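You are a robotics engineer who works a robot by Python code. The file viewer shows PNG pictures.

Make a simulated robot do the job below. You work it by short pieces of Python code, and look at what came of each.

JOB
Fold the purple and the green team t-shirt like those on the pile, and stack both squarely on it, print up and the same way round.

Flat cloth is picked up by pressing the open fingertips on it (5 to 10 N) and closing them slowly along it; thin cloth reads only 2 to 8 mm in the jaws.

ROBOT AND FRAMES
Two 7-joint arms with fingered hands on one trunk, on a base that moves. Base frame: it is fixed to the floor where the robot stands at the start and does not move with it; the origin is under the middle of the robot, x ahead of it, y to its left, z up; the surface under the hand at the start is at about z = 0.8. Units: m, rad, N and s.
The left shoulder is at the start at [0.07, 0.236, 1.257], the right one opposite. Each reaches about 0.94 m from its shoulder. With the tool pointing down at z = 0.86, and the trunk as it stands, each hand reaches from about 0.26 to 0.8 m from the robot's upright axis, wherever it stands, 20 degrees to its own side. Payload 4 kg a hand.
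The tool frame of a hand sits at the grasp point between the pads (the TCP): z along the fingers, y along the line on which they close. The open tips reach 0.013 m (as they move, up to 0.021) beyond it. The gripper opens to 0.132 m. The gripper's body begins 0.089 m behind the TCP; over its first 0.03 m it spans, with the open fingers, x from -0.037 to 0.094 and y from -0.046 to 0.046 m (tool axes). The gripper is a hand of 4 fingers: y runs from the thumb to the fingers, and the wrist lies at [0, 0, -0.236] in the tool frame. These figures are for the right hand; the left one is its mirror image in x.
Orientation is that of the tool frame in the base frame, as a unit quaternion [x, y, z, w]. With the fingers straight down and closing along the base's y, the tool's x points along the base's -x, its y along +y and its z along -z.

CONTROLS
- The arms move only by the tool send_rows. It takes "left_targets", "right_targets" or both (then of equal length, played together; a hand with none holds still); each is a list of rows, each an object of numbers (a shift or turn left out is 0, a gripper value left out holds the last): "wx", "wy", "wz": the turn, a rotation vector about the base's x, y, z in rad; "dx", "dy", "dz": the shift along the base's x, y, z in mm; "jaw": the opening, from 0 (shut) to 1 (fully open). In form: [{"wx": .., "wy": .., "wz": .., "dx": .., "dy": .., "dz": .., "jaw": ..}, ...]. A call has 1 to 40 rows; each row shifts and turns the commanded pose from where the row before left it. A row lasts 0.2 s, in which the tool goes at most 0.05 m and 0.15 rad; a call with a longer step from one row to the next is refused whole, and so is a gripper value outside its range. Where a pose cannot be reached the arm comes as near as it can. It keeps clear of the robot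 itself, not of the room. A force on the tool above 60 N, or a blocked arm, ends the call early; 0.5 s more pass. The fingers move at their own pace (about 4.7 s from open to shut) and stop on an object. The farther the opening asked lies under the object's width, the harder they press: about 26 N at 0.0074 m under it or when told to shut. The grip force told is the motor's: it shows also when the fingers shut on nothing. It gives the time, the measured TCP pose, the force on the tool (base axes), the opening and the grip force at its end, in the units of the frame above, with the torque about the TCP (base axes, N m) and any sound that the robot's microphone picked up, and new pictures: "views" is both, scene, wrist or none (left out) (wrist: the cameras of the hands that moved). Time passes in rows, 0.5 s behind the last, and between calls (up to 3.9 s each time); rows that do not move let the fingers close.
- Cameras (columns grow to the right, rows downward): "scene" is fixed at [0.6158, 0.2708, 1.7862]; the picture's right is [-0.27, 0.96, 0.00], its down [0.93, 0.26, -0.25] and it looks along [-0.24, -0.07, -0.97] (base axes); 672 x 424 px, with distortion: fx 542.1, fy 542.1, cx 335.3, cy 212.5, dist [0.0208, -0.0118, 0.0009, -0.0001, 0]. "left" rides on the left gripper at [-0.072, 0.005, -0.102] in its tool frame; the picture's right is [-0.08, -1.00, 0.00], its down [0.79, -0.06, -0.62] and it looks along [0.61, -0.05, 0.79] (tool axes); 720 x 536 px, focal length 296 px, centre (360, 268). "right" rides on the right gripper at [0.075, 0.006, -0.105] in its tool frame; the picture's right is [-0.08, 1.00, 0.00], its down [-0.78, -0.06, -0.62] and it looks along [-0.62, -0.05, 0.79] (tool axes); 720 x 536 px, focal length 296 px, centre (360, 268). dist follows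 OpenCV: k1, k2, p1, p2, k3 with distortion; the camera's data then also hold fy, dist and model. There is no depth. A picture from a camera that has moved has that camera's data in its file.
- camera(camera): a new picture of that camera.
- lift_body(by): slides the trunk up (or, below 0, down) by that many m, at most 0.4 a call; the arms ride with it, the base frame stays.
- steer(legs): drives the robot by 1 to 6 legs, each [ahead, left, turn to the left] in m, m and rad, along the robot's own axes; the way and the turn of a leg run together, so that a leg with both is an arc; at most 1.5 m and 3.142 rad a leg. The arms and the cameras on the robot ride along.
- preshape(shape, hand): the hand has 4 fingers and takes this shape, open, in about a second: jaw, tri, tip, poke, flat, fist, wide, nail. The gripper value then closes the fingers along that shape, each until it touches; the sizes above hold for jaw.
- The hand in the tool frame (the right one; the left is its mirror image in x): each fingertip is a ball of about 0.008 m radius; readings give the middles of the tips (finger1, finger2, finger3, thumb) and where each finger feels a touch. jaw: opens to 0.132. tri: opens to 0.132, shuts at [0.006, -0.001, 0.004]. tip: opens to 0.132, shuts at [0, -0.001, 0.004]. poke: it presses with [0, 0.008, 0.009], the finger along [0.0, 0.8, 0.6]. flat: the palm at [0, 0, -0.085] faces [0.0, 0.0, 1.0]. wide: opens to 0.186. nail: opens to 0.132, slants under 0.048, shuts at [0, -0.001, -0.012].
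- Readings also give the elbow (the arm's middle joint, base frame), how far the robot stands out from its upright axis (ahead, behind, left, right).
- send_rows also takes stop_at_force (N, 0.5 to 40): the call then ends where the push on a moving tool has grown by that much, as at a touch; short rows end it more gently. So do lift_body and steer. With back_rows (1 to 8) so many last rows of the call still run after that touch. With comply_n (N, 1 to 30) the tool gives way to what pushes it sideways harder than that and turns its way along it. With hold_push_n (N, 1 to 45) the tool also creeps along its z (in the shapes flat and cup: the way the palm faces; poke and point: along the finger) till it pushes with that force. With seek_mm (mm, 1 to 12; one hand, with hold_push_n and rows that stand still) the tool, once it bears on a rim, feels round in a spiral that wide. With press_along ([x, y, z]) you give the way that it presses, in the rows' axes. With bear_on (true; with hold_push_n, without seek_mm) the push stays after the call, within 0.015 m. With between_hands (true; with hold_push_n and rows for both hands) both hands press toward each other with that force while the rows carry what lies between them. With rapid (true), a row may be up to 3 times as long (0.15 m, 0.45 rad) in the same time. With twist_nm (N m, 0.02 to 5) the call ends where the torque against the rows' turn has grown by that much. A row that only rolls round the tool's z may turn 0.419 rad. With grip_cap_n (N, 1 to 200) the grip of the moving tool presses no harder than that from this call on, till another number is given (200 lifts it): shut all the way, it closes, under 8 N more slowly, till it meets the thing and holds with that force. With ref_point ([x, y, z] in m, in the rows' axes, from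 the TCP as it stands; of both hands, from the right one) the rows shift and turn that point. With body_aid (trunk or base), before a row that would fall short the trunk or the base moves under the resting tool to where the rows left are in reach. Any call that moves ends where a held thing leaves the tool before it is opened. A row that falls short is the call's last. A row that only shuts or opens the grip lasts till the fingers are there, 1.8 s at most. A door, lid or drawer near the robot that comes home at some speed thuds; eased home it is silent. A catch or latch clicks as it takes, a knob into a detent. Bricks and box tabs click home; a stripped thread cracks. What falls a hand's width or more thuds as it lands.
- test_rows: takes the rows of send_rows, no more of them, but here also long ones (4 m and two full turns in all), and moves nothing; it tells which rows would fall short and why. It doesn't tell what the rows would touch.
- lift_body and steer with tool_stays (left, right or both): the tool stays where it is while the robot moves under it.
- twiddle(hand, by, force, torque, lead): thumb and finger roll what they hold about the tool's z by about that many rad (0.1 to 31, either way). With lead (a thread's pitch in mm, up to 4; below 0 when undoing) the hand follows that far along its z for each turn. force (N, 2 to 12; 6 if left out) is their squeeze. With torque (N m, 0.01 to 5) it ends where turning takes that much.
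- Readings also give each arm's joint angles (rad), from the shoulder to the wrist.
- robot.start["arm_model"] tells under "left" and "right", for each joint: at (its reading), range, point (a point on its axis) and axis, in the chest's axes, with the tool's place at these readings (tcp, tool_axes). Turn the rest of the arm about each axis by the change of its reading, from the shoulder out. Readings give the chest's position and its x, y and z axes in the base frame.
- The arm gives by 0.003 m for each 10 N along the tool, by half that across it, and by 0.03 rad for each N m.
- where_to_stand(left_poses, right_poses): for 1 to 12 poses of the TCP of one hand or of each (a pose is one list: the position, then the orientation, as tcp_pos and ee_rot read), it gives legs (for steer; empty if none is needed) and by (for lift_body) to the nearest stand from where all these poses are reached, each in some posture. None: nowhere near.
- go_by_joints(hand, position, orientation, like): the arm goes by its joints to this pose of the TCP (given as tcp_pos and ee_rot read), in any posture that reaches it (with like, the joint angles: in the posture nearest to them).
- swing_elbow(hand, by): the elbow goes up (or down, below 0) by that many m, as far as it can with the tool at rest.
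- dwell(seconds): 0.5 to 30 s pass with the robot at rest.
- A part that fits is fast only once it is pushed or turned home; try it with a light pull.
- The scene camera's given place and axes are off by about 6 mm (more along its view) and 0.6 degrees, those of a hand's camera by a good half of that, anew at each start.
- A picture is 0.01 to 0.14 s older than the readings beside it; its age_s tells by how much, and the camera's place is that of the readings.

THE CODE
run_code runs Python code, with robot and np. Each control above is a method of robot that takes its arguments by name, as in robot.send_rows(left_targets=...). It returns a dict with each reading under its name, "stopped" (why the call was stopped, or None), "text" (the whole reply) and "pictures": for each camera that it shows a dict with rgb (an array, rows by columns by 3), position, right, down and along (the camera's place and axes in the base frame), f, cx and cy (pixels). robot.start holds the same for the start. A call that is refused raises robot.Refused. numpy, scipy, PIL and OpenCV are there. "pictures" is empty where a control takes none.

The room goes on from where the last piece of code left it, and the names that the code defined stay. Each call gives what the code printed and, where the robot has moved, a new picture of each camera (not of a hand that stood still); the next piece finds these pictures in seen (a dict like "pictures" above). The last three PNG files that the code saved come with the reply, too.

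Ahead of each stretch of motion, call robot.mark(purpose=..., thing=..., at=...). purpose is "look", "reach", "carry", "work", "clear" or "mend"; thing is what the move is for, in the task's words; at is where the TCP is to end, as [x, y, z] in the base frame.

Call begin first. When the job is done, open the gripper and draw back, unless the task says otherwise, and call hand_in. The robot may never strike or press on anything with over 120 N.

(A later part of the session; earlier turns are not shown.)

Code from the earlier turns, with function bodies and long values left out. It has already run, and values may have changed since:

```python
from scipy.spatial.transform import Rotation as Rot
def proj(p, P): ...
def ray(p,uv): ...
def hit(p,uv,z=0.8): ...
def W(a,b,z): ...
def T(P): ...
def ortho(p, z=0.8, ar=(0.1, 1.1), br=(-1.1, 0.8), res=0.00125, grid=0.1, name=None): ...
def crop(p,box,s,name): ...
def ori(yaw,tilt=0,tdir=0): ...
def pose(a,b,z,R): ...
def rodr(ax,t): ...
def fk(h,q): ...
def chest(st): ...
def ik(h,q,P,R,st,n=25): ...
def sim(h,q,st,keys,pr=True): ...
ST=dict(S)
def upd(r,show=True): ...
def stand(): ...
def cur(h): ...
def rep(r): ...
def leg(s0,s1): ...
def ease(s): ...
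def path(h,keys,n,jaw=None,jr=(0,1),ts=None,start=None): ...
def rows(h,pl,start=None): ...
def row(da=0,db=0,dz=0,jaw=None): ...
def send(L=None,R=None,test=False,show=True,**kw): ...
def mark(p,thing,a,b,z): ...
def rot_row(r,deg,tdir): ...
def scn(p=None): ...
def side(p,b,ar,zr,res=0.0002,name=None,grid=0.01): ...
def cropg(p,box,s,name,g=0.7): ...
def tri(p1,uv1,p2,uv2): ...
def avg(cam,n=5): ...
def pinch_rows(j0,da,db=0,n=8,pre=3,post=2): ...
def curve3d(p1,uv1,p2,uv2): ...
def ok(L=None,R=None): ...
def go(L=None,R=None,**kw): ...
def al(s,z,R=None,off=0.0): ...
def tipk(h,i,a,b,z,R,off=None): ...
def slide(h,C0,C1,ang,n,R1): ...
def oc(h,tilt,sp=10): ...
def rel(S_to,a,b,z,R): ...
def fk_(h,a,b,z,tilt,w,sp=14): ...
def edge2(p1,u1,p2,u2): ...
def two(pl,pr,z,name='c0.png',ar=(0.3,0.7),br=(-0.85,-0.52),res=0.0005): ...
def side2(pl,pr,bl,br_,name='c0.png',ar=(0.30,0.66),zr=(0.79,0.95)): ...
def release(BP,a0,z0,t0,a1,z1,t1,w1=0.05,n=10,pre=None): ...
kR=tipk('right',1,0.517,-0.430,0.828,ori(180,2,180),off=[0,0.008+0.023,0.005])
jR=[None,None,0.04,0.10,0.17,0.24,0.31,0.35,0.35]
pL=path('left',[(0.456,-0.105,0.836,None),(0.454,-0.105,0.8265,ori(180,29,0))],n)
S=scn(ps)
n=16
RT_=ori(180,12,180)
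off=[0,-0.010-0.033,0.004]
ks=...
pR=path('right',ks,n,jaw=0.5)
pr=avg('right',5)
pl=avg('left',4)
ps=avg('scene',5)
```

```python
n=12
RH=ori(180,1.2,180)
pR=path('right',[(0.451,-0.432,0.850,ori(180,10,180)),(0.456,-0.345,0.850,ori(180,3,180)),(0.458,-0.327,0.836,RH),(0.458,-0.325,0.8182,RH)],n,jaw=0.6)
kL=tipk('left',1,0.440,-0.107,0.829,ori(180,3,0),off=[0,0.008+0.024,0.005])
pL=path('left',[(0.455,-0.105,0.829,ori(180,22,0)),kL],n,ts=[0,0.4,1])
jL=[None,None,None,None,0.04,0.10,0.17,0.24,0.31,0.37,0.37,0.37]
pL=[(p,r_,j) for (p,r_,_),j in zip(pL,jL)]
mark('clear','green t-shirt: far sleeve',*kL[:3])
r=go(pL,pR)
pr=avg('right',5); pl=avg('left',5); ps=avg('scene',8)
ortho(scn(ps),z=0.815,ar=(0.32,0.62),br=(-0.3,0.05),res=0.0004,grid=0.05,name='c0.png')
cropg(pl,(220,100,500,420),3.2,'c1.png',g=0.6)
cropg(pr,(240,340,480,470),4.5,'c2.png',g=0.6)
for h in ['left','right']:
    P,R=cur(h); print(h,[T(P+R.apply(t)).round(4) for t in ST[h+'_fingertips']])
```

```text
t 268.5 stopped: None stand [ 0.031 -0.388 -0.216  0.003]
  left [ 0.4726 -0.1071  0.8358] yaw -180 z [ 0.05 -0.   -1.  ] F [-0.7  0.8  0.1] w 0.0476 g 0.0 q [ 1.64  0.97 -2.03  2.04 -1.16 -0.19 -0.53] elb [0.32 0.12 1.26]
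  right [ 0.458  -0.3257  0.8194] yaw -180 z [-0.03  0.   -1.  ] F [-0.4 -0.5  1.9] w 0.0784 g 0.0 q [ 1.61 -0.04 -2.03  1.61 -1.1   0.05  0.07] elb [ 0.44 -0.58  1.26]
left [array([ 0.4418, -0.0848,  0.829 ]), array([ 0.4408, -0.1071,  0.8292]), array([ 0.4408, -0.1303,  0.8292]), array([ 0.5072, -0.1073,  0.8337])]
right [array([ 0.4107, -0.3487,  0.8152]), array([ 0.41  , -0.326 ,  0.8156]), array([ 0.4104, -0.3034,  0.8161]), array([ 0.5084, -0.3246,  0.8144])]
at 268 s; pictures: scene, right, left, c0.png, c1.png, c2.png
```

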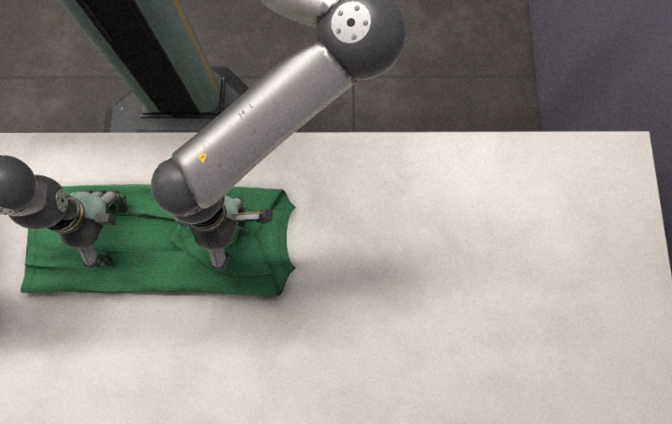

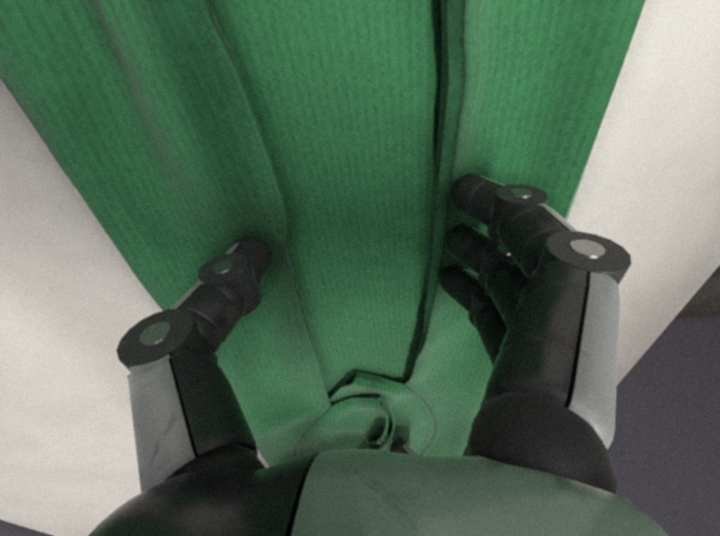

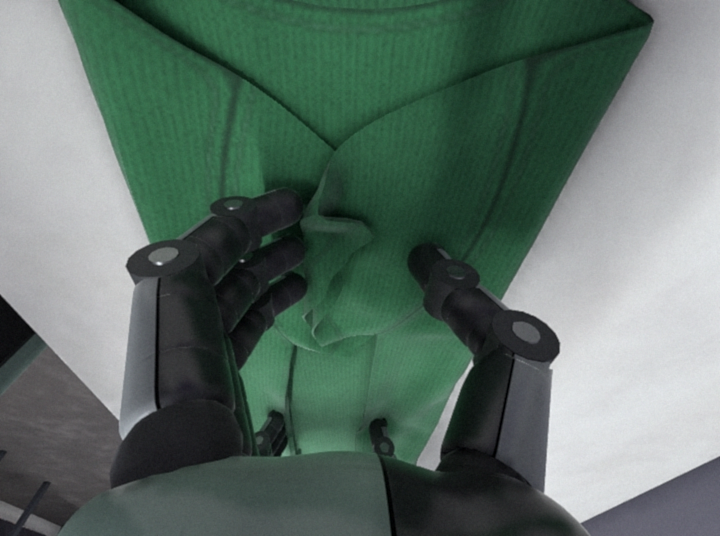

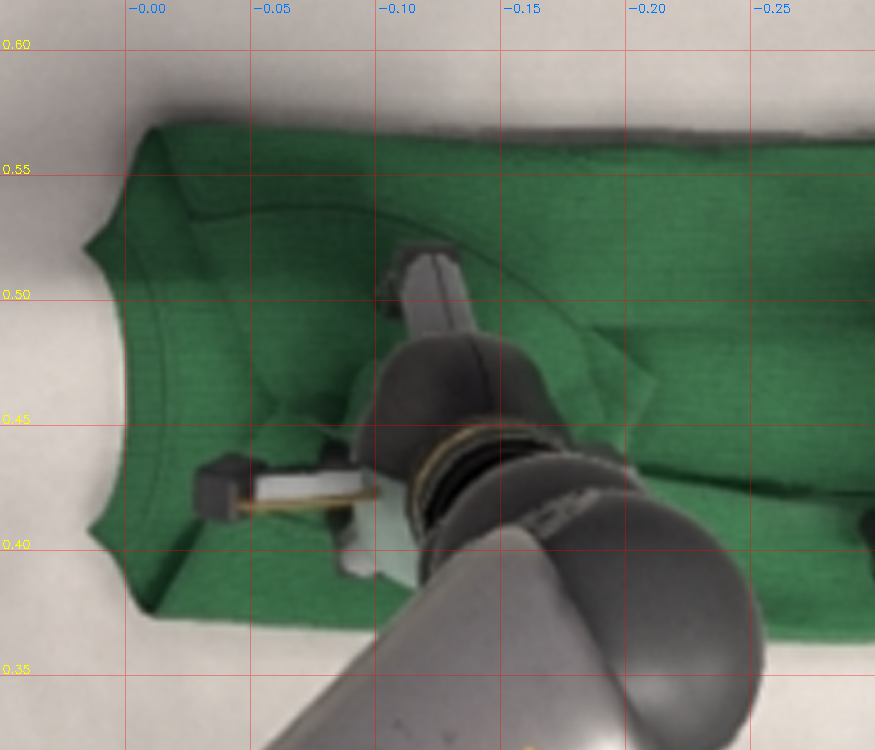

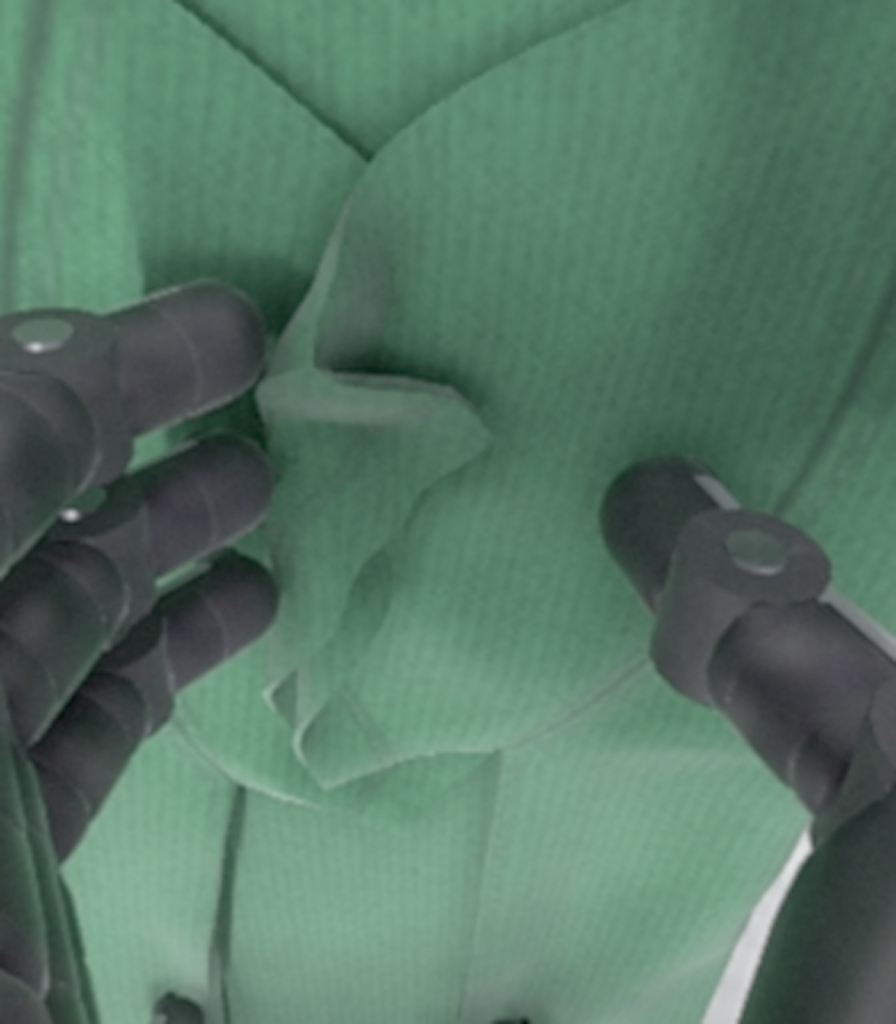

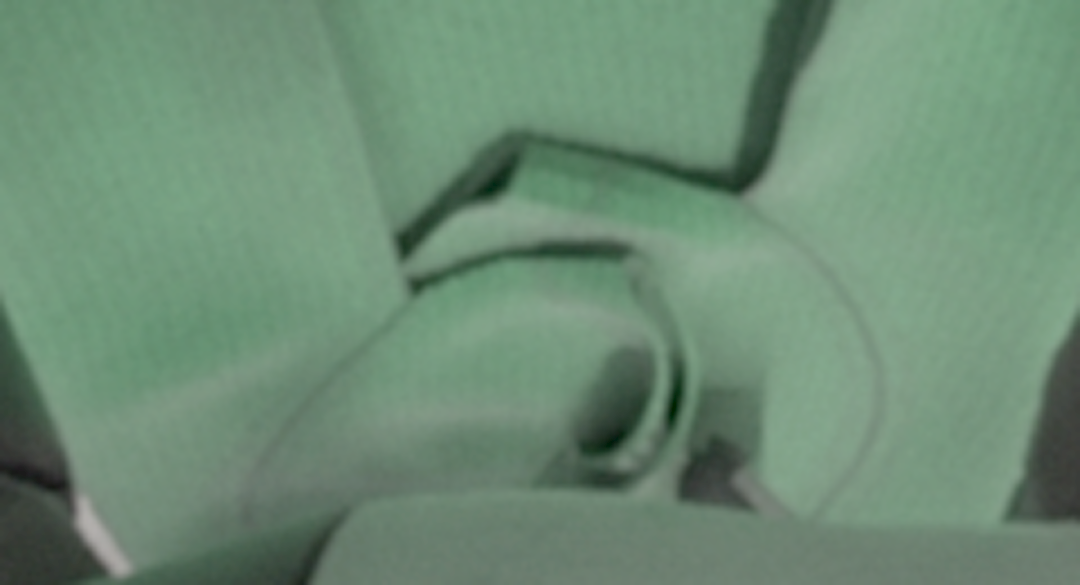

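```python
n=11
ks=[tipk('left',3,0.490,-0.111,0.829,ori(180,5,180)),tipk('left',3,0.466,-0.111,0.829,ori(180,11,180)),tipk('left',3,0.448,-0.109,0.834,ori(180,12,180)),tipk('left',3,0.433,-0.108,0.830,ori(180,12,180))]
pL=path('left',ks,n)
mark('work','green t-shirt: smooth the far sleeve',*ks[-1][:3])
r=go(rows('left',pL),[row(dz=-0.001)]+[row()]*(n-1))
pr=avg('right',5); pl=avg('left',5); ps=avg('scene',8)
ortho(scn(ps),z=0.808,ar=(0.28,0.68),br=(-0.52,0.06),res=0.0006,grid=0.05,name='c0.png')
cropg(pr,(240,340,480,470),4.5,'c2.png',g=0.6)
```

```text
t 271.1 stopped: None stand [ 0.031 -0.388 -0.216  0.003]
  left [ 0.3997 -0.1072  0.8402] yaw 180 z [-0.21  0.   -0.98] F [-0.8  1.1  0.1] w 0.048 g 0.1 q [ 1.65  0.95 -2.05  2.07 -1.28  0.02 -0.48] elb [0.33 0.11 1.26]
  right [ 0.4582 -0.3255  0.8186] yaw -180 z [-0.03  0.01 -1.  ] F [ 0.1 -0.5  3.6] w 0.0796 g 0.0 q [ 1.61 -0.04 -2.03  1.61 -1.1   0.04  0.08] elb [ 0.44 -0.58  1.26]
at 271 s; pictures: scene, left, c0.png, c2.png
```

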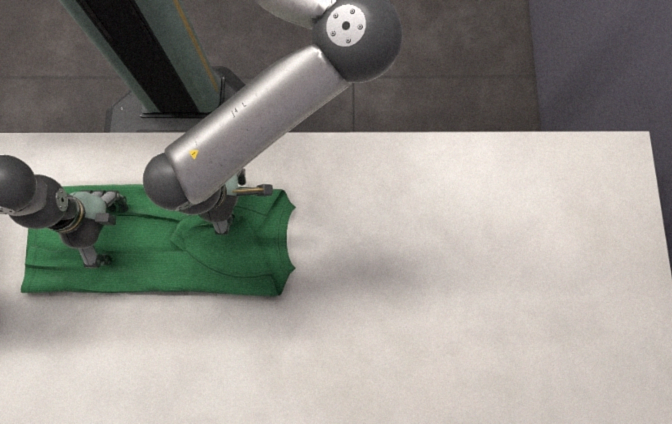

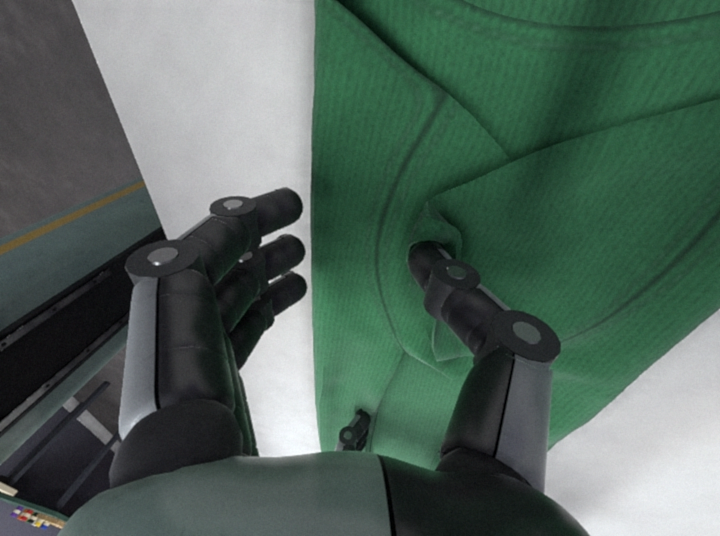

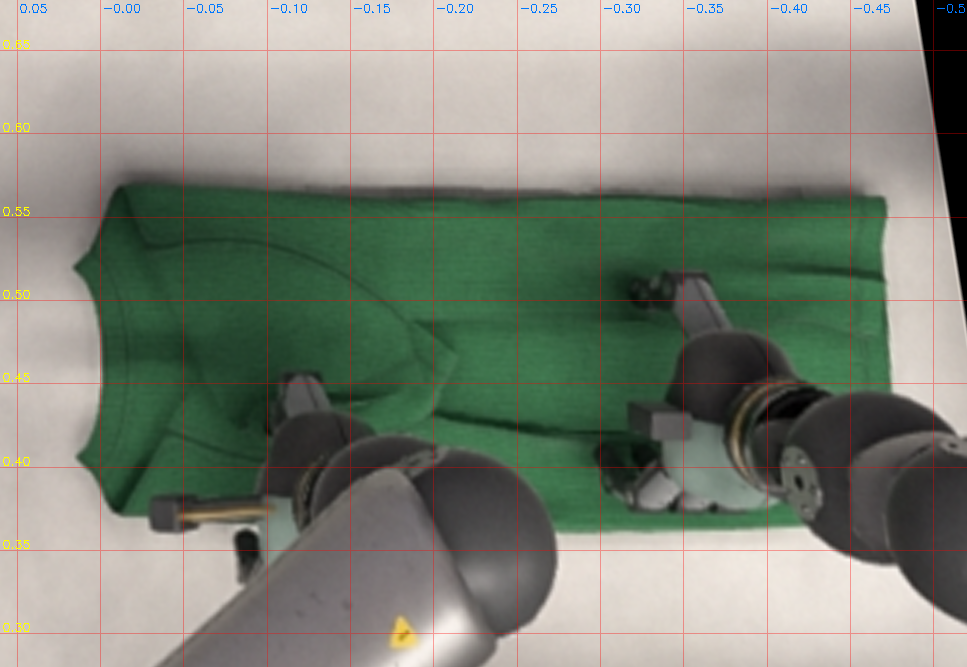

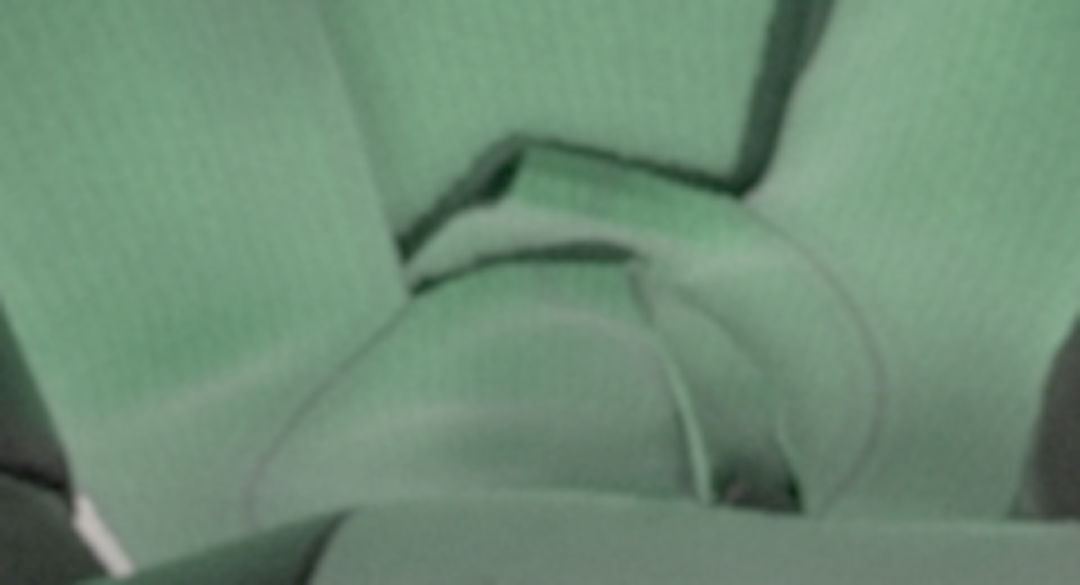

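```python
cropg(pl,(360,170,520,380),5,'c1.png',g=0.6)
def rigid(h,C0,C1,ang,n,start=None):
    P,R=start or cur(h); X=T(P); out=[]; C0=np.array(C0); C1=np.array(C1)
    for i in range(1,n+1):
        s=ease(i/n); th=np.radians(ang*s); M=np.array([[np.cos(th),-np.sin(th)],[np.sin(th),np.cos(th)]])
        p=C0+(C1-C0)*s+M@(X[:2]-C0)
        out.append((W(p[0],p[1],X[2]),Rot.from_rotvec([0,0,th])*R,None))
    return out
K=lambda a,b,z,R,j=None:(W(a,b,z),R,j)
C0=(0.469,-0.233)
for C1 in [(0.50,-0.33),(0.50,-0.36)]:
  for sp,half in [(0,0.07),(4,0.07),(8,0.07)]:
    s0=(W(0.468,-0.112,0.820),RH)
    L=[K(0.468,-0.112,0.85,RH,0.5),(s0[0],s0[1],None)]+rigid('left',C0,C1,90,8,start=s0)
    P,R=cur('right'); Rr=[(P,R,None)]*2+rigid('right',C0,C1,90,8)
    bc=C1[1]
    L+=[K(*T(L[-1][0])[:2],0.87,L[-1][1]),K(0.5,bc+0.1,0.88,ori(220),0.28),K(0.71,bc+half,0.86,oc('left',-2.5,sp)),K(0.71,bc+half,0.818,oc('left',-2.5,sp))]
    Rr+=[K(*T(Rr[-1][0])[:2],0.87,Rr[-1][1]),K(0.66,bc-0.08,0.88,ori(220),0.28),K(0.71,bc-half,0.86,oc('right',-2.5,sp)),K(0.71,bc-half,0.818,oc('right',-2.5,sp))]
    for (a,z,t) in [(0.66,0.91,0),(0.59,0.97,5),(0.50,0.985,10),(0.42,0.96,10),(0.36,0.90,10),(0.33,0.85,10)]:
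        L.append(K(a,bc+half,z,oc('left',t,sp))); Rr.append(K(a,bc-half,z,oc('right',t,sp)))
    print(C1,sp,half,len(L),ok(L,Rr))
```

```text
TEST left hand would fall short: row 13, 14 (row 13: the arm would meet the other arm; short by 0.051 m and 0.175 rad; another posture of the arm reaches the last pose; with body_aid the robot looks for a place from which the rows are in reach)
right hand would fall short: row 13, 14 (row 13: joint 3 at its end (1 is at the shoulder); short by 0.009 m and 0.105 rad; another posture of the arm reaches the last pose; with body_aid the robot looks for a place from which the rows are in reach)
left finge
(0.5, -0.33) 0 0.07 20 False
TEST left hand would fall short: row 19, 20 (row 19: joint 4, 5 at its end (1 is at the shoulder); short by 0.019 m and 0.0 rad; the last pose is in reach with the trunk moved by 0.05 m; with body_aid the robot looks for a place from which the rows are in reach)
right hand would fall short: row 14 (row 14: joint 3 at its end (1 is at the shoulder); short by 0.021 m and 0.0 rad; another posture of the arm reaches the last pose; with body_aid the robot looks for a place from which the rows are in reach
(0.5, -0.33) 4 0.07 20 False
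TEST left hand would fall short: row 19, 20 (row 19: joint 4, 5 at its end (1 is at the shoulder); short by 0.031 m and 0.0 rad; the last pose is in reach with the trunk moved by 0.05 m; with body_aid the robot looks for a place from which the rows are in reach)
left fingertips at the last pose, as now bent (base frame): [[0.354, -0.148, 0.836], [0.359, -0.17, 0.84], [0.365, -0.192, 0.843], [0.422, -0.152, 0.852]]
right fingertips at the last pose, as now bent (base frame): [[0.388, -0.329, 0.832], [
(0.5, -0.33) 8 0.07 20 False
TEST left hand would fall short: row 13, 14, 20 (row 13: the arm would meet the other arm; short by 0.043 m and 0.14 rad; another posture of the arm reaches the last pose; with body_aid the robot looks for a place from which the rows are in reach)
right hand would fall short: row 14 (row 14: joint 3 at its end (1 is at the shoulder); short by 0.041 m and 0.0 rad; another posture of the arm reaches the last pose; with body_aid the robot looks for a place from which the rows are in reach)
left fingerti
(0.5, -0.36) 0 0.07 20 False
(0.5, -0.36) 4 0.07 20 True
(0.5, -0.36) 8 0.07 20 True
at 271 s; pictures: scene, c1.png
```

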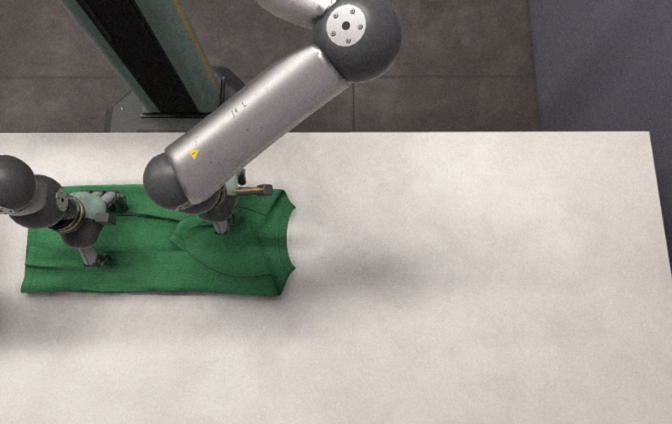

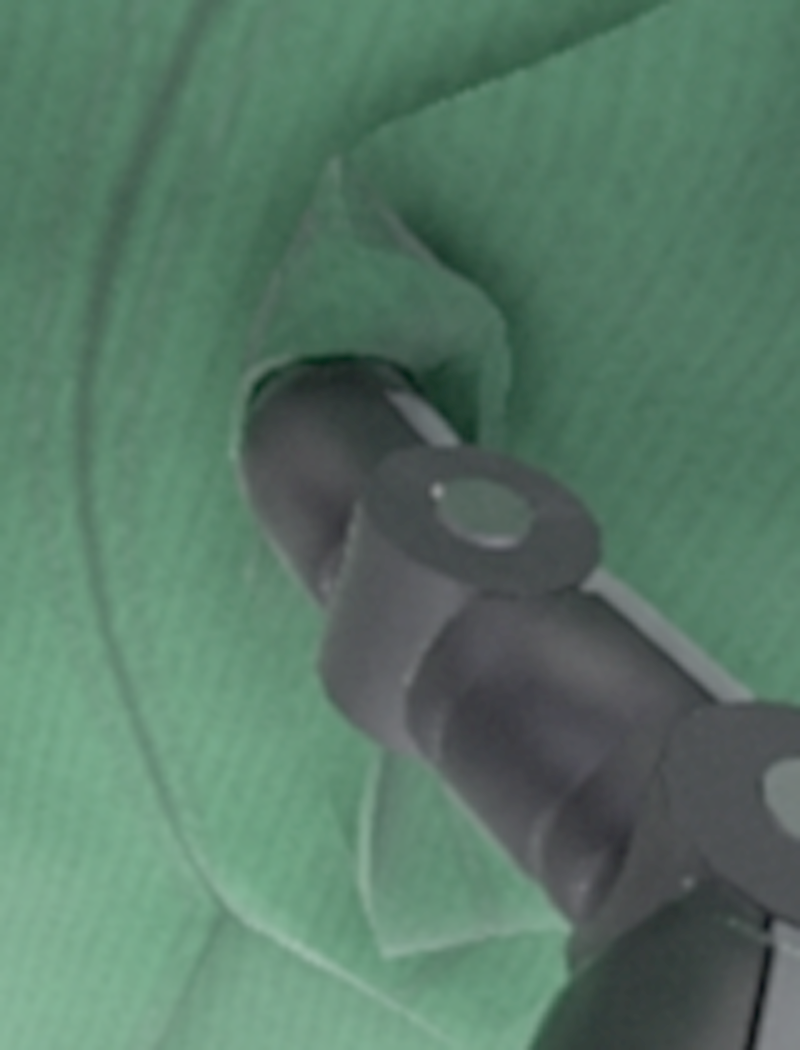

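```python
n=13
k1=tipk('left',3,0.414,-0.103,0.835,ori(180,12,180)); k2=tipk('left',3,0.416,-0.103,0.852,ori(180,9,180))
pL=path('left',[k1,k2,(0.455,-0.110,0.856,RH),(0.468,-0.112,0.840,RH),(0.468,-0.112,0.8225,RH)],n,jaw=0.55,jr=(0.35,1),ts=[0,0.16,0.28,0.7,0.85,1])
mark('reach','green t-shirt',0.468,-0.112,0.8225)
r=go(L=pL)
pr=avg('right',5); pl=avg('left',5); ps=avg('scene',8)
ortho(scn(ps),z=0.808,ar=(0.28,0.68),br=(-0.52,0.06),res=0.0006,grid=0.05,name='c0.png')
cropg(pl,(200,100,500,420),3.0,'c1.png',g=0.6)
```

```text
t 274.0 stopped: None stand [ 0.031 -0.388 -0.216  0.002]
  left [ 0.4681 -0.1125  0.8226] yaw 180 z [-0.02 -0.   -1.  ] F [-0.4  1.1  0.5] w 0.072 g 0.0 q [ 1.62  0.92 -2.04  1.98 -1.17 -0.12 -0.55] elb [0.33 0.1  1.25]
  right [ 0.4579 -0.3255  0.8186] yaw -180 z [-0.03  0.01 -1.  ] F [-0.3 -0.4  3.7] w 0.0794 g 0.0 q [ 1.61 -0.04 -2.02  1.61 -1.1   0.04  0.08] elb [ 0.44 -0.58  1.26]
at 274 s; pictures: scene, left, c0.png, c1.png
```

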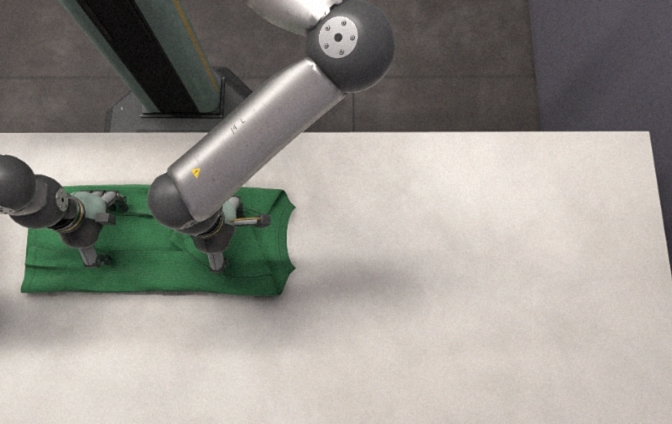

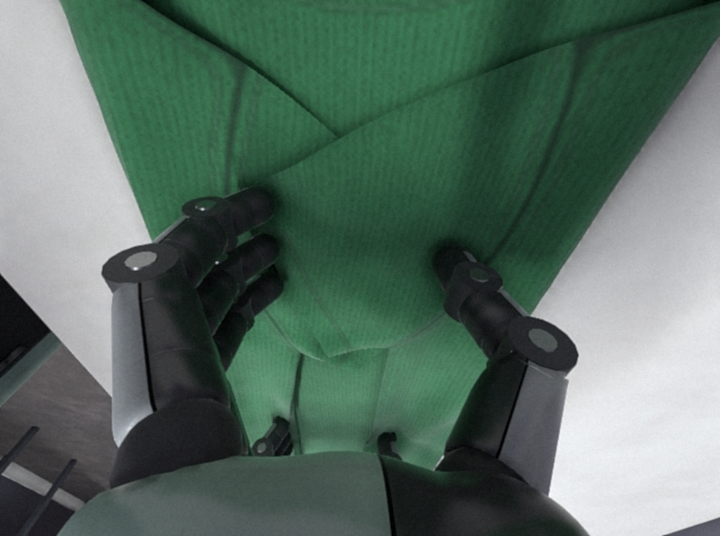

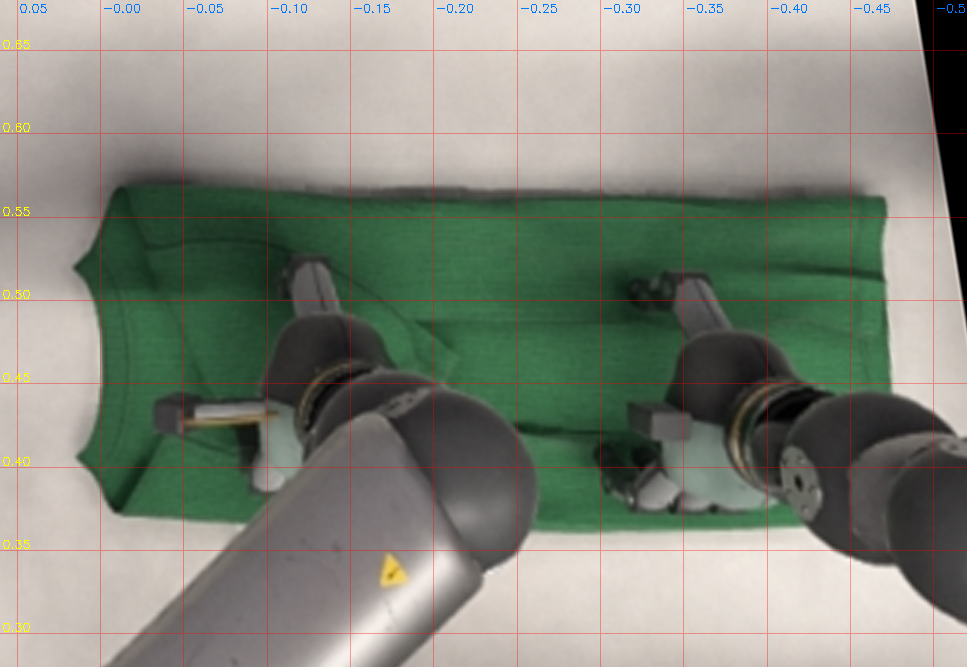

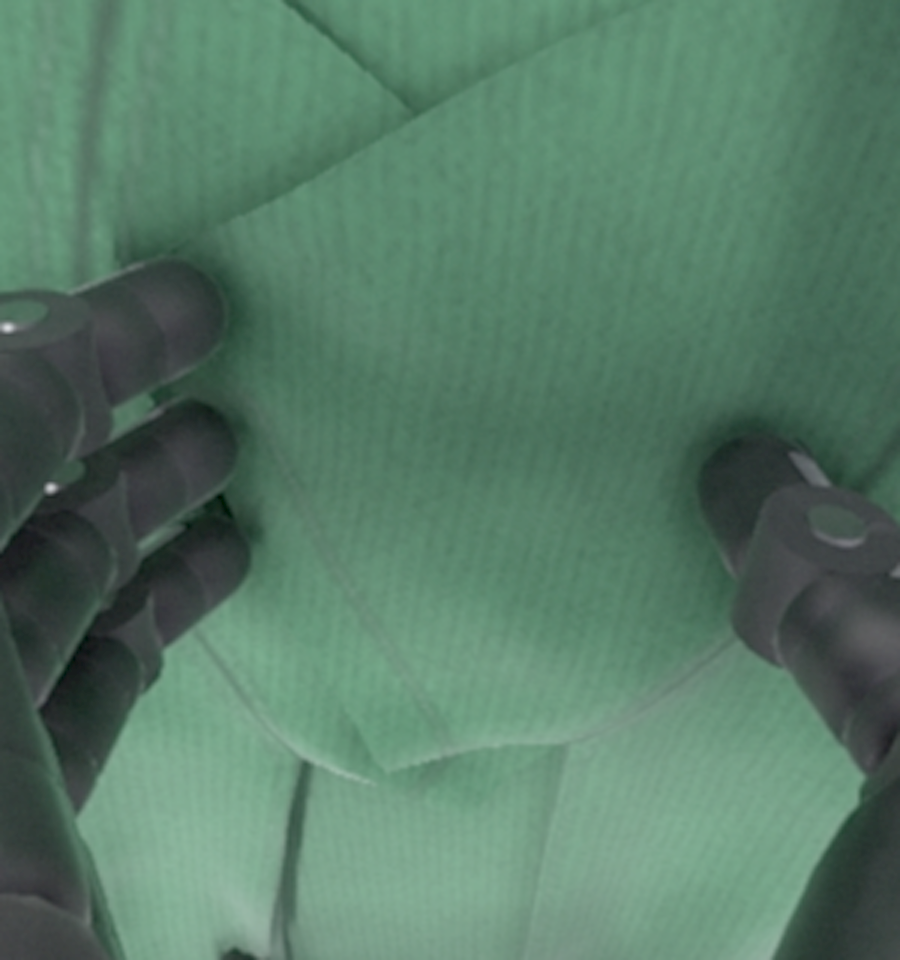

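```python
C0=(0.469,-0.233); C1=(0.497,-0.365); n=30
pre=[row(dz=-0.003),row(),row()]
L=pre+rows('left',rigid('left',C0,C1,90.7,n)); Rr=[row()]*3+rows('right',rigid('right',C0,C1,90.7,n))
mark('work','green t-shirt: turn it on the table',0.376,-0.366,0.82)
r=go(L,Rr,hold_push_n=4.5,press_along=[0,0,-1])
pr=avg('right',4); pl=avg('left',4); ps=avg('scene',6)
ortho(scn(ps),z=0.808,ar=(0.2,0.8),br=(-0.6,-0.1),res=0.0006,grid=0.05,name='c0.png')
```

```text
t 281.1 stopped: None stand [ 0.031 -0.388 -0.216  0.002]
  left [ 0.3762 -0.3676  0.8196] yaw -89 z [ 0.   -0.02 -1.  ] F [-0.2  1.9  6.3] w 0.0742 g 0.0 q [ 1.38  0.26 -1.8   2.05 -1.39 -0.3   1.78] elb [ 0.44 -0.09  1.19]
  right [ 0.5903 -0.3751  0.8188] yaw -89 z [ 0.   -0.02 -1.  ] F [-0.1 -0.4  3.2] w 0.0796 g 0.0 q [ 1.78 -0.15 -2.42  1.29 -0.78  0.41 -1.63] elb [ 0.44 -0.55  1.3 ]
at 281 s; pictures: scene, right, left, c0.png
```

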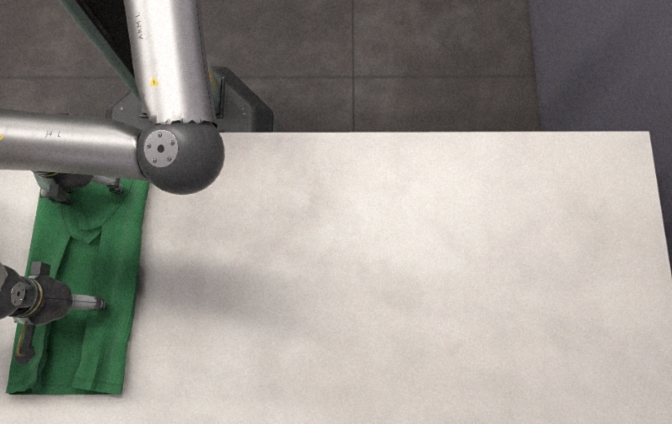

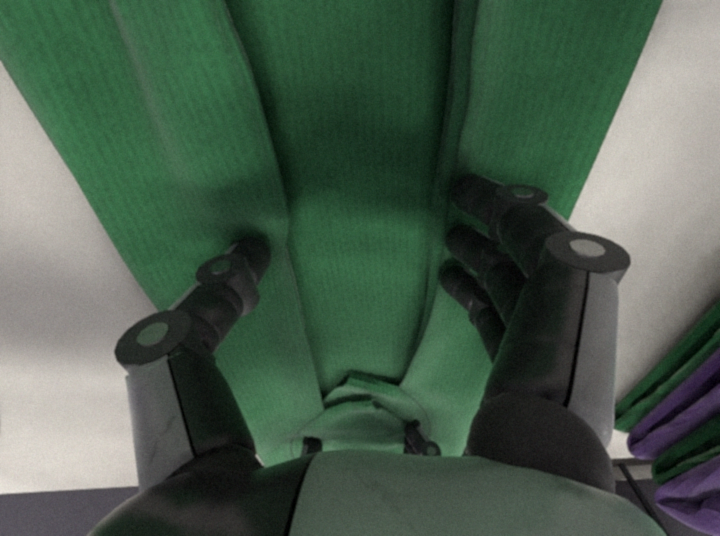

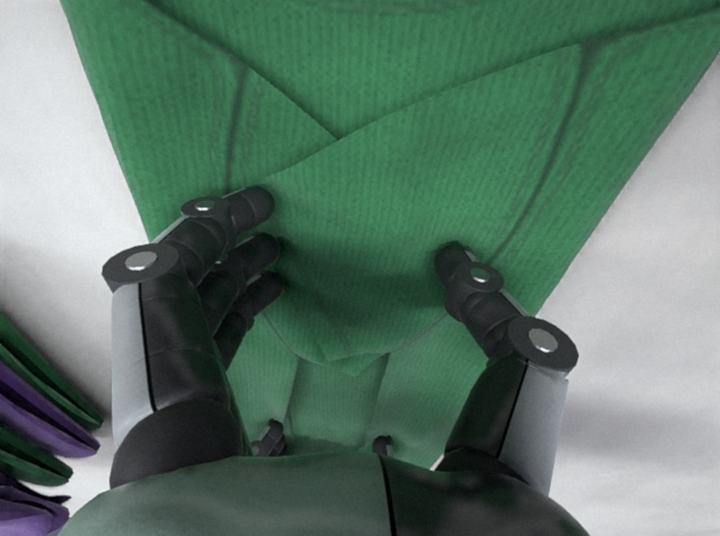

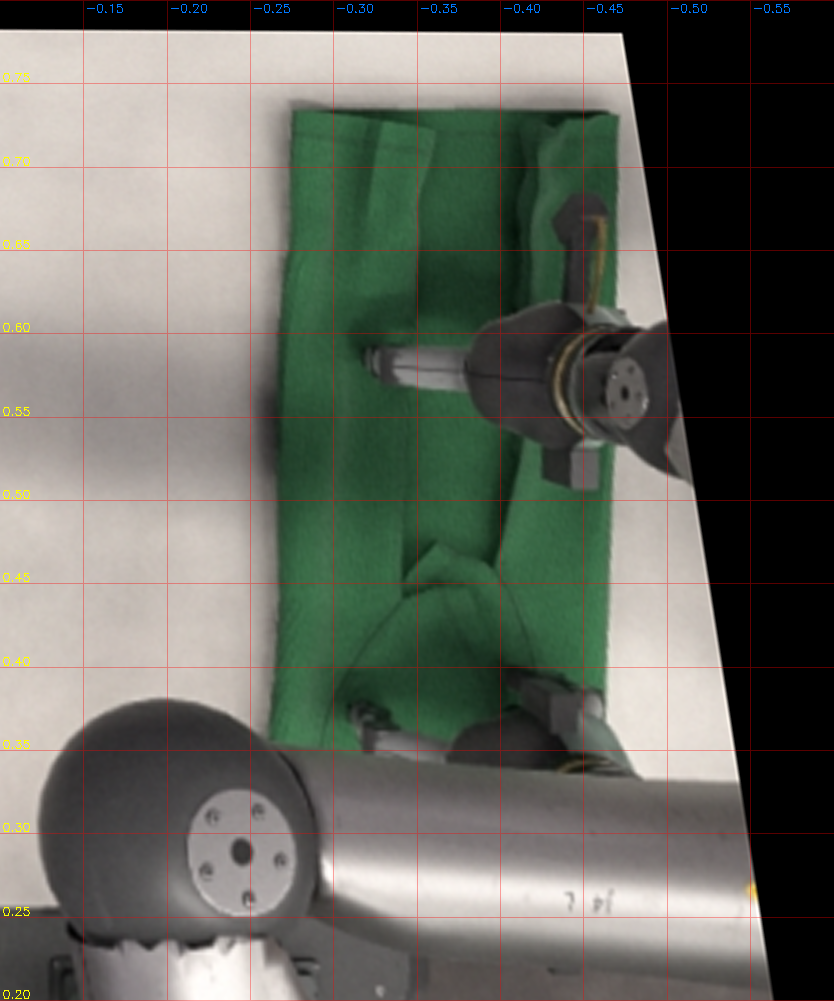

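```python
n=21; bc=-0.3745; hf=0.069
RL=oc('left',-2.5,4.5); RR=oc('right',-2.5,4.5)
ts=[0,0.12,0.5,0.87,1]
pL=path('left',[(0.380,-0.366,0.852,None),(0.53,-0.30,0.885,ori(218)),(0.690,bc+hf,0.862,RL),(0.701,bc+hf,0.838,RL)],n,jaw=0.32,jr=(0.2,1),ts=ts)
pR=path('right',[(0.593,-0.377,0.850,None),(0.655,-0.44,0.875,ori(215,4,90)),(0.697,bc-hf,0.860,RR),(0.701,bc-hf,0.838,RR)],n,jaw=0.32,jr=(0.2,1),ts=ts)
mark('reach','green t-shirt: hem corners',0.701,bc+hf,0.82)
r=go(pL,pR)
pr=avg('right',4); pl=avg('left',4); ps=avg('scene',6)
ortho(scn(ps),z=0.808,ar=(0.2,0.8),br=(-0.6,-0.1),res=0.0007,grid=0.05,name='c0.png')
two(pl,pr,0.806,name='c1.png',ar=(0.6,0.78),br=(-0.5,-0.25),res=0.0004)
for h in ['left','right']:
    P,R=cur(h); print(h,[T(P+R.apply(t)).round(4) for t in ST[h+'_fingertips']])
```

```text
Traceback (most recent call last):
  File "code113", line 8, in <module>
    r=go(pL,pR)
  File "code40", line 12, in go
    r=send(L,R,**kw)
  File "code14", line 36, in send
    return upd(robot.send_rows(**a,**kw),show)
               ~~~~~~~~~~~~~~~^^^^^^^^^^
Refused: row 10 steps farther than a row can; nothing moved
at 281 s; pictures: scene
```

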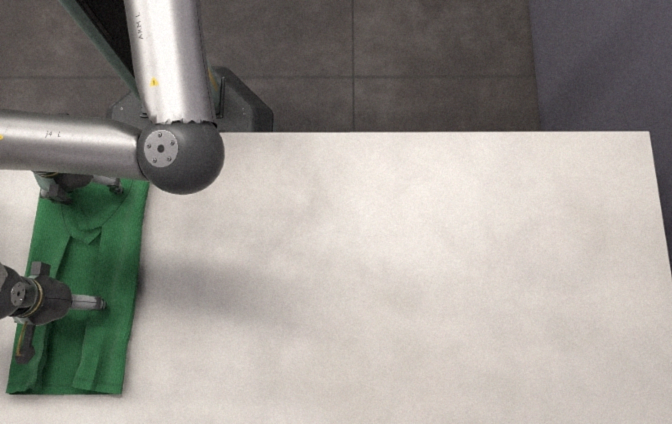

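```python
n=24; ts=[0,0.11,0.54,0.89,1]
pL=path('left',[(0.380,-0.366,0.852,None),(0.53,-0.30,0.885,ori(218)),(0.690,bc+hf,0.862,RL),(0.701,bc+hf,0.838,RL)],n,jaw=0.32,jr=(0.2,1),ts=ts)
pR=path('right',[(0.593,-0.377,0.850,None),(0.655,-0.44,0.875,ori(215,4,90)),(0.697,bc-hf,0.860,RR),(0.701,bc-hf,0.838,RR)],n,jaw=0.32,jr=(0.2,1),ts=ts)
r=go(pL,pR)
pr=avg('right',4); pl=avg('left',4); ps=avg('scene',6)
ortho(scn(ps),z=0.808,ar=(0.2,0.8),br=(-0.6,-0.1),res=0.0007,grid=0.05,name='c0.png')
two(pl,pr,0.806,name='c1.png',ar=(0.6,0.78),br=(-0.5,-0.25),res=0.0004)
for h in ['left','right']:
    P,R=cur(h); print(h,[T(P+R.apply(t)).round(4) for t in ST[h+'_fingertips']])
```

```text
t 291.5 stopped: None stand [ 0.031 -0.388 -0.216  0.002]
  left [ 0.702  -0.3054  0.8359] yaw -180 z [-0.04 -0.08 -1.  ] F [-0.6  0.8  0.3] w 0.043 g 0.0 q [ 1.58 -0.   -2.24  0.73 -1.05  0.57 -0.7 ] elb [ 0.45 -0.18  1.24]
  right [ 0.7004 -0.4439  0.8358] yaw -180 z [-0.05  0.08 -1.  ] F [-0.  -0.4  0.2] w 0.043 g 0.1 q [ 1.52 -0.1  -2.16  0.54 -1.16  0.55 -0.81] elb [ 0.44 -0.56  1.22]
left [array([ 0.6724, -0.283 ,  0.8302]), array([ 0.6731, -0.3055,  0.832 ]), array([ 0.6734, -0.329 ,  0.8345]), array([ 0.733 , -0.3056,  0.8319])]
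right [array([ 0.6708, -0.467 ,  0.83  ]), array([ 0.6713, -0.4431,  0.8318]), array([ 0.6714, -0.4205,  0.8335]), array([ 0.731 , -0.4434,  0.8309])]
at 292 s; pictures: scene, right, left, c0.png, c1.png
```

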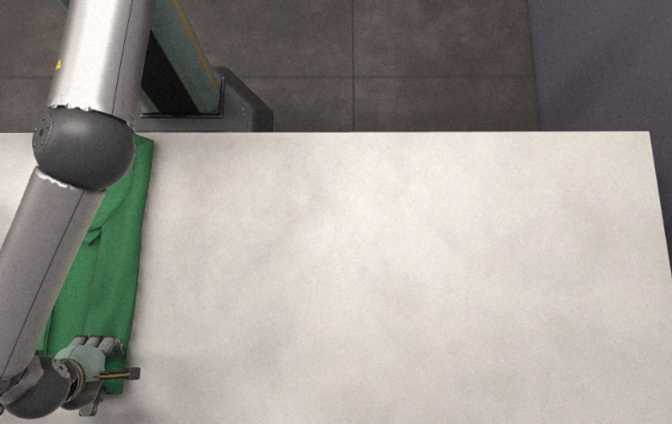

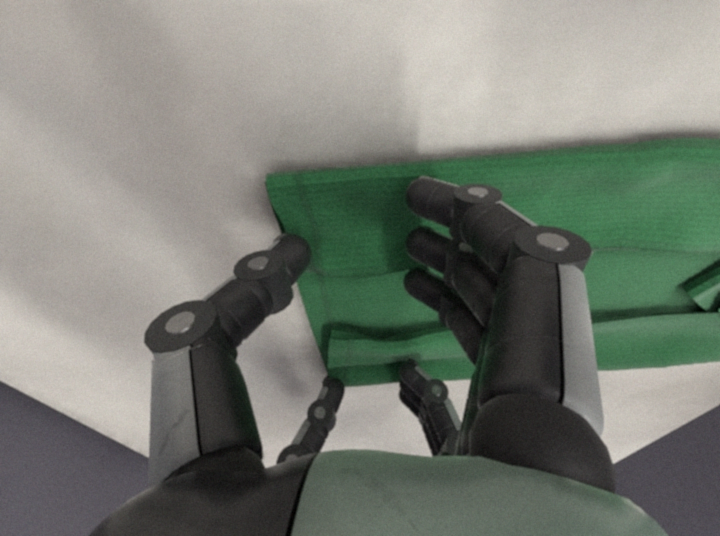

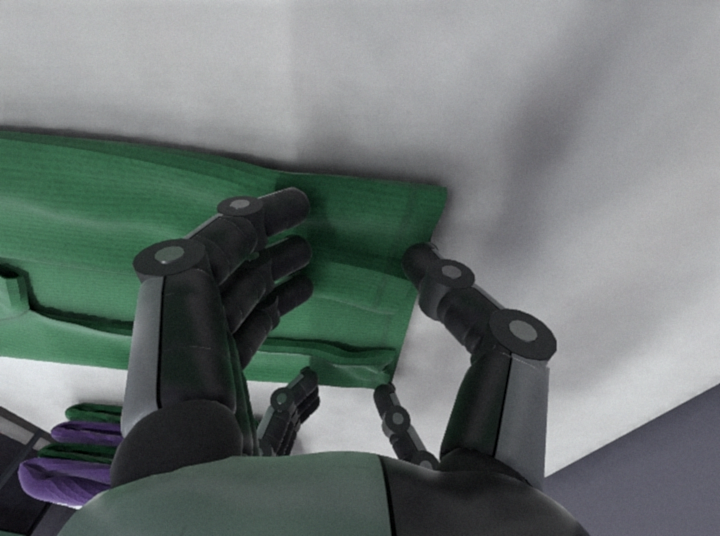

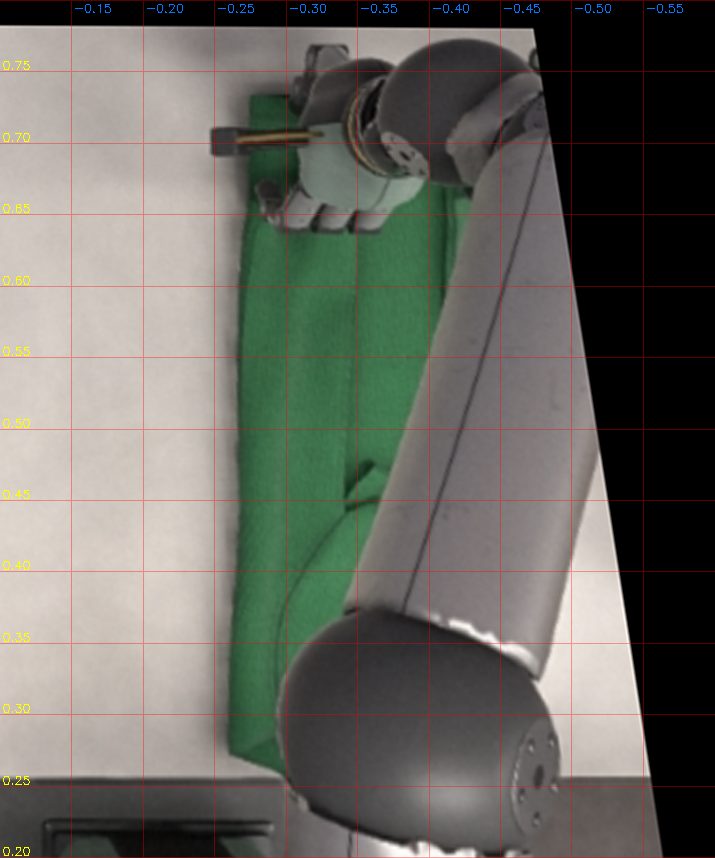

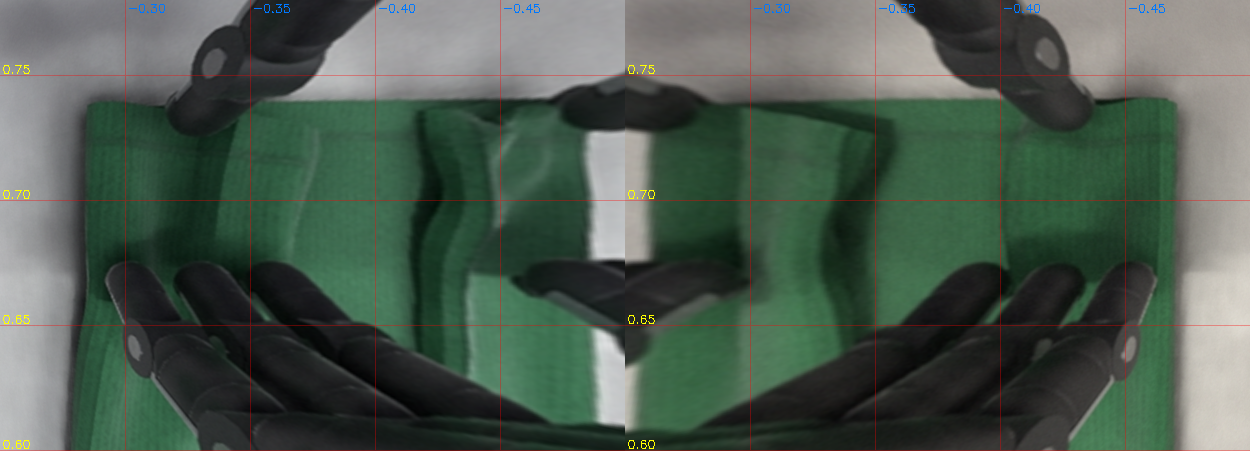

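```python
n=4
RL=oc('left',-2.5,5); RR=oc('right',-2.5,5)
r=go(path('left',[(0.701,-0.309,0.8215,RL)],n),path('right',[(0.701,-0.4425,0.8205,RR)],n))
r=send(pinch_rows(0.32,-0.023,n=9),pinch_rows(0.32,-0.023,n=9),hold_push_n=8,grip_cap_n=18,press_along=[0,0,-1])
pr=avg('right',5); pl=avg('left',5); ps=avg('scene',5)
cropg(pr,(200,120,520,440),3.0,'c1.png',g=0.6)
cropg(pl,(200,120,520,440),3.0,'c2.png',g=0.6)
print(ST['left_fingertips'],ST['right_fingertips'])
```

```text
t 292.8 stopped: None stand [ 0.031 -0.388 -0.216  0.002]
  left [ 0.701  -0.3087  0.8224] yaw -180 z [-0.04 -0.09 -1.  ] F [-0.9  1.3  1.8] w 0.0432 g 0.0 q [ 1.55 -0.02 -2.25  0.7  -1.03  0.58 -0.7 ] elb [ 0.45 -0.18  1.23]
  right [ 0.7014 -0.4423  0.8214] yaw 180 z [-0.05  0.09 -1.  ] F [-0.2 -0.2  1.2] w 0.043 g 0.1 q [ 1.48 -0.14 -2.21  0.47 -1.14  0.6  -0.8 ] elb [ 0.44 -0.55  1.21]
t 296.1 stopped: None stand [ 0.031 -0.388 -0.216  0.002]
  left [ 0.6776 -0.3089  0.8189] yaw -180 z [-0.04 -0.09 -1.  ] F [1.2 1.6 8.9] w 0.01 g 17.6 q [ 1.57  0.08 -2.17  0.89 -1.03  0.45 -0.64] elb [ 0.45 -0.15  1.24]
  right [ 0.6773 -0.4414  0.8169] yaw 180 z [-0.04  0.09 -1.  ] F [ 1.6 -0.3  8.6] w 0.0116 g 18.2 q [ 1.5  -0.   -2.04  0.74 -1.15  0.38 -0.74] elb [ 0.44 -0.6   1.22]
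[[-0.0231, 0.0072, 0.0032], [0.0002, 0.0152, 0.0047], [0.0228, 0.0089, 0.0028], [0.0002, -0.0058, -0.0004]] [[0.0231, 0.0073, 0.0033], [0.0001, 0.014, 0.0049], [-0.0227, 0.0102, 0.0028], [0.0, -0.0078, 0.0008]]
at 296 s; pictures: scene, right, left, c1.png, c2.png
```

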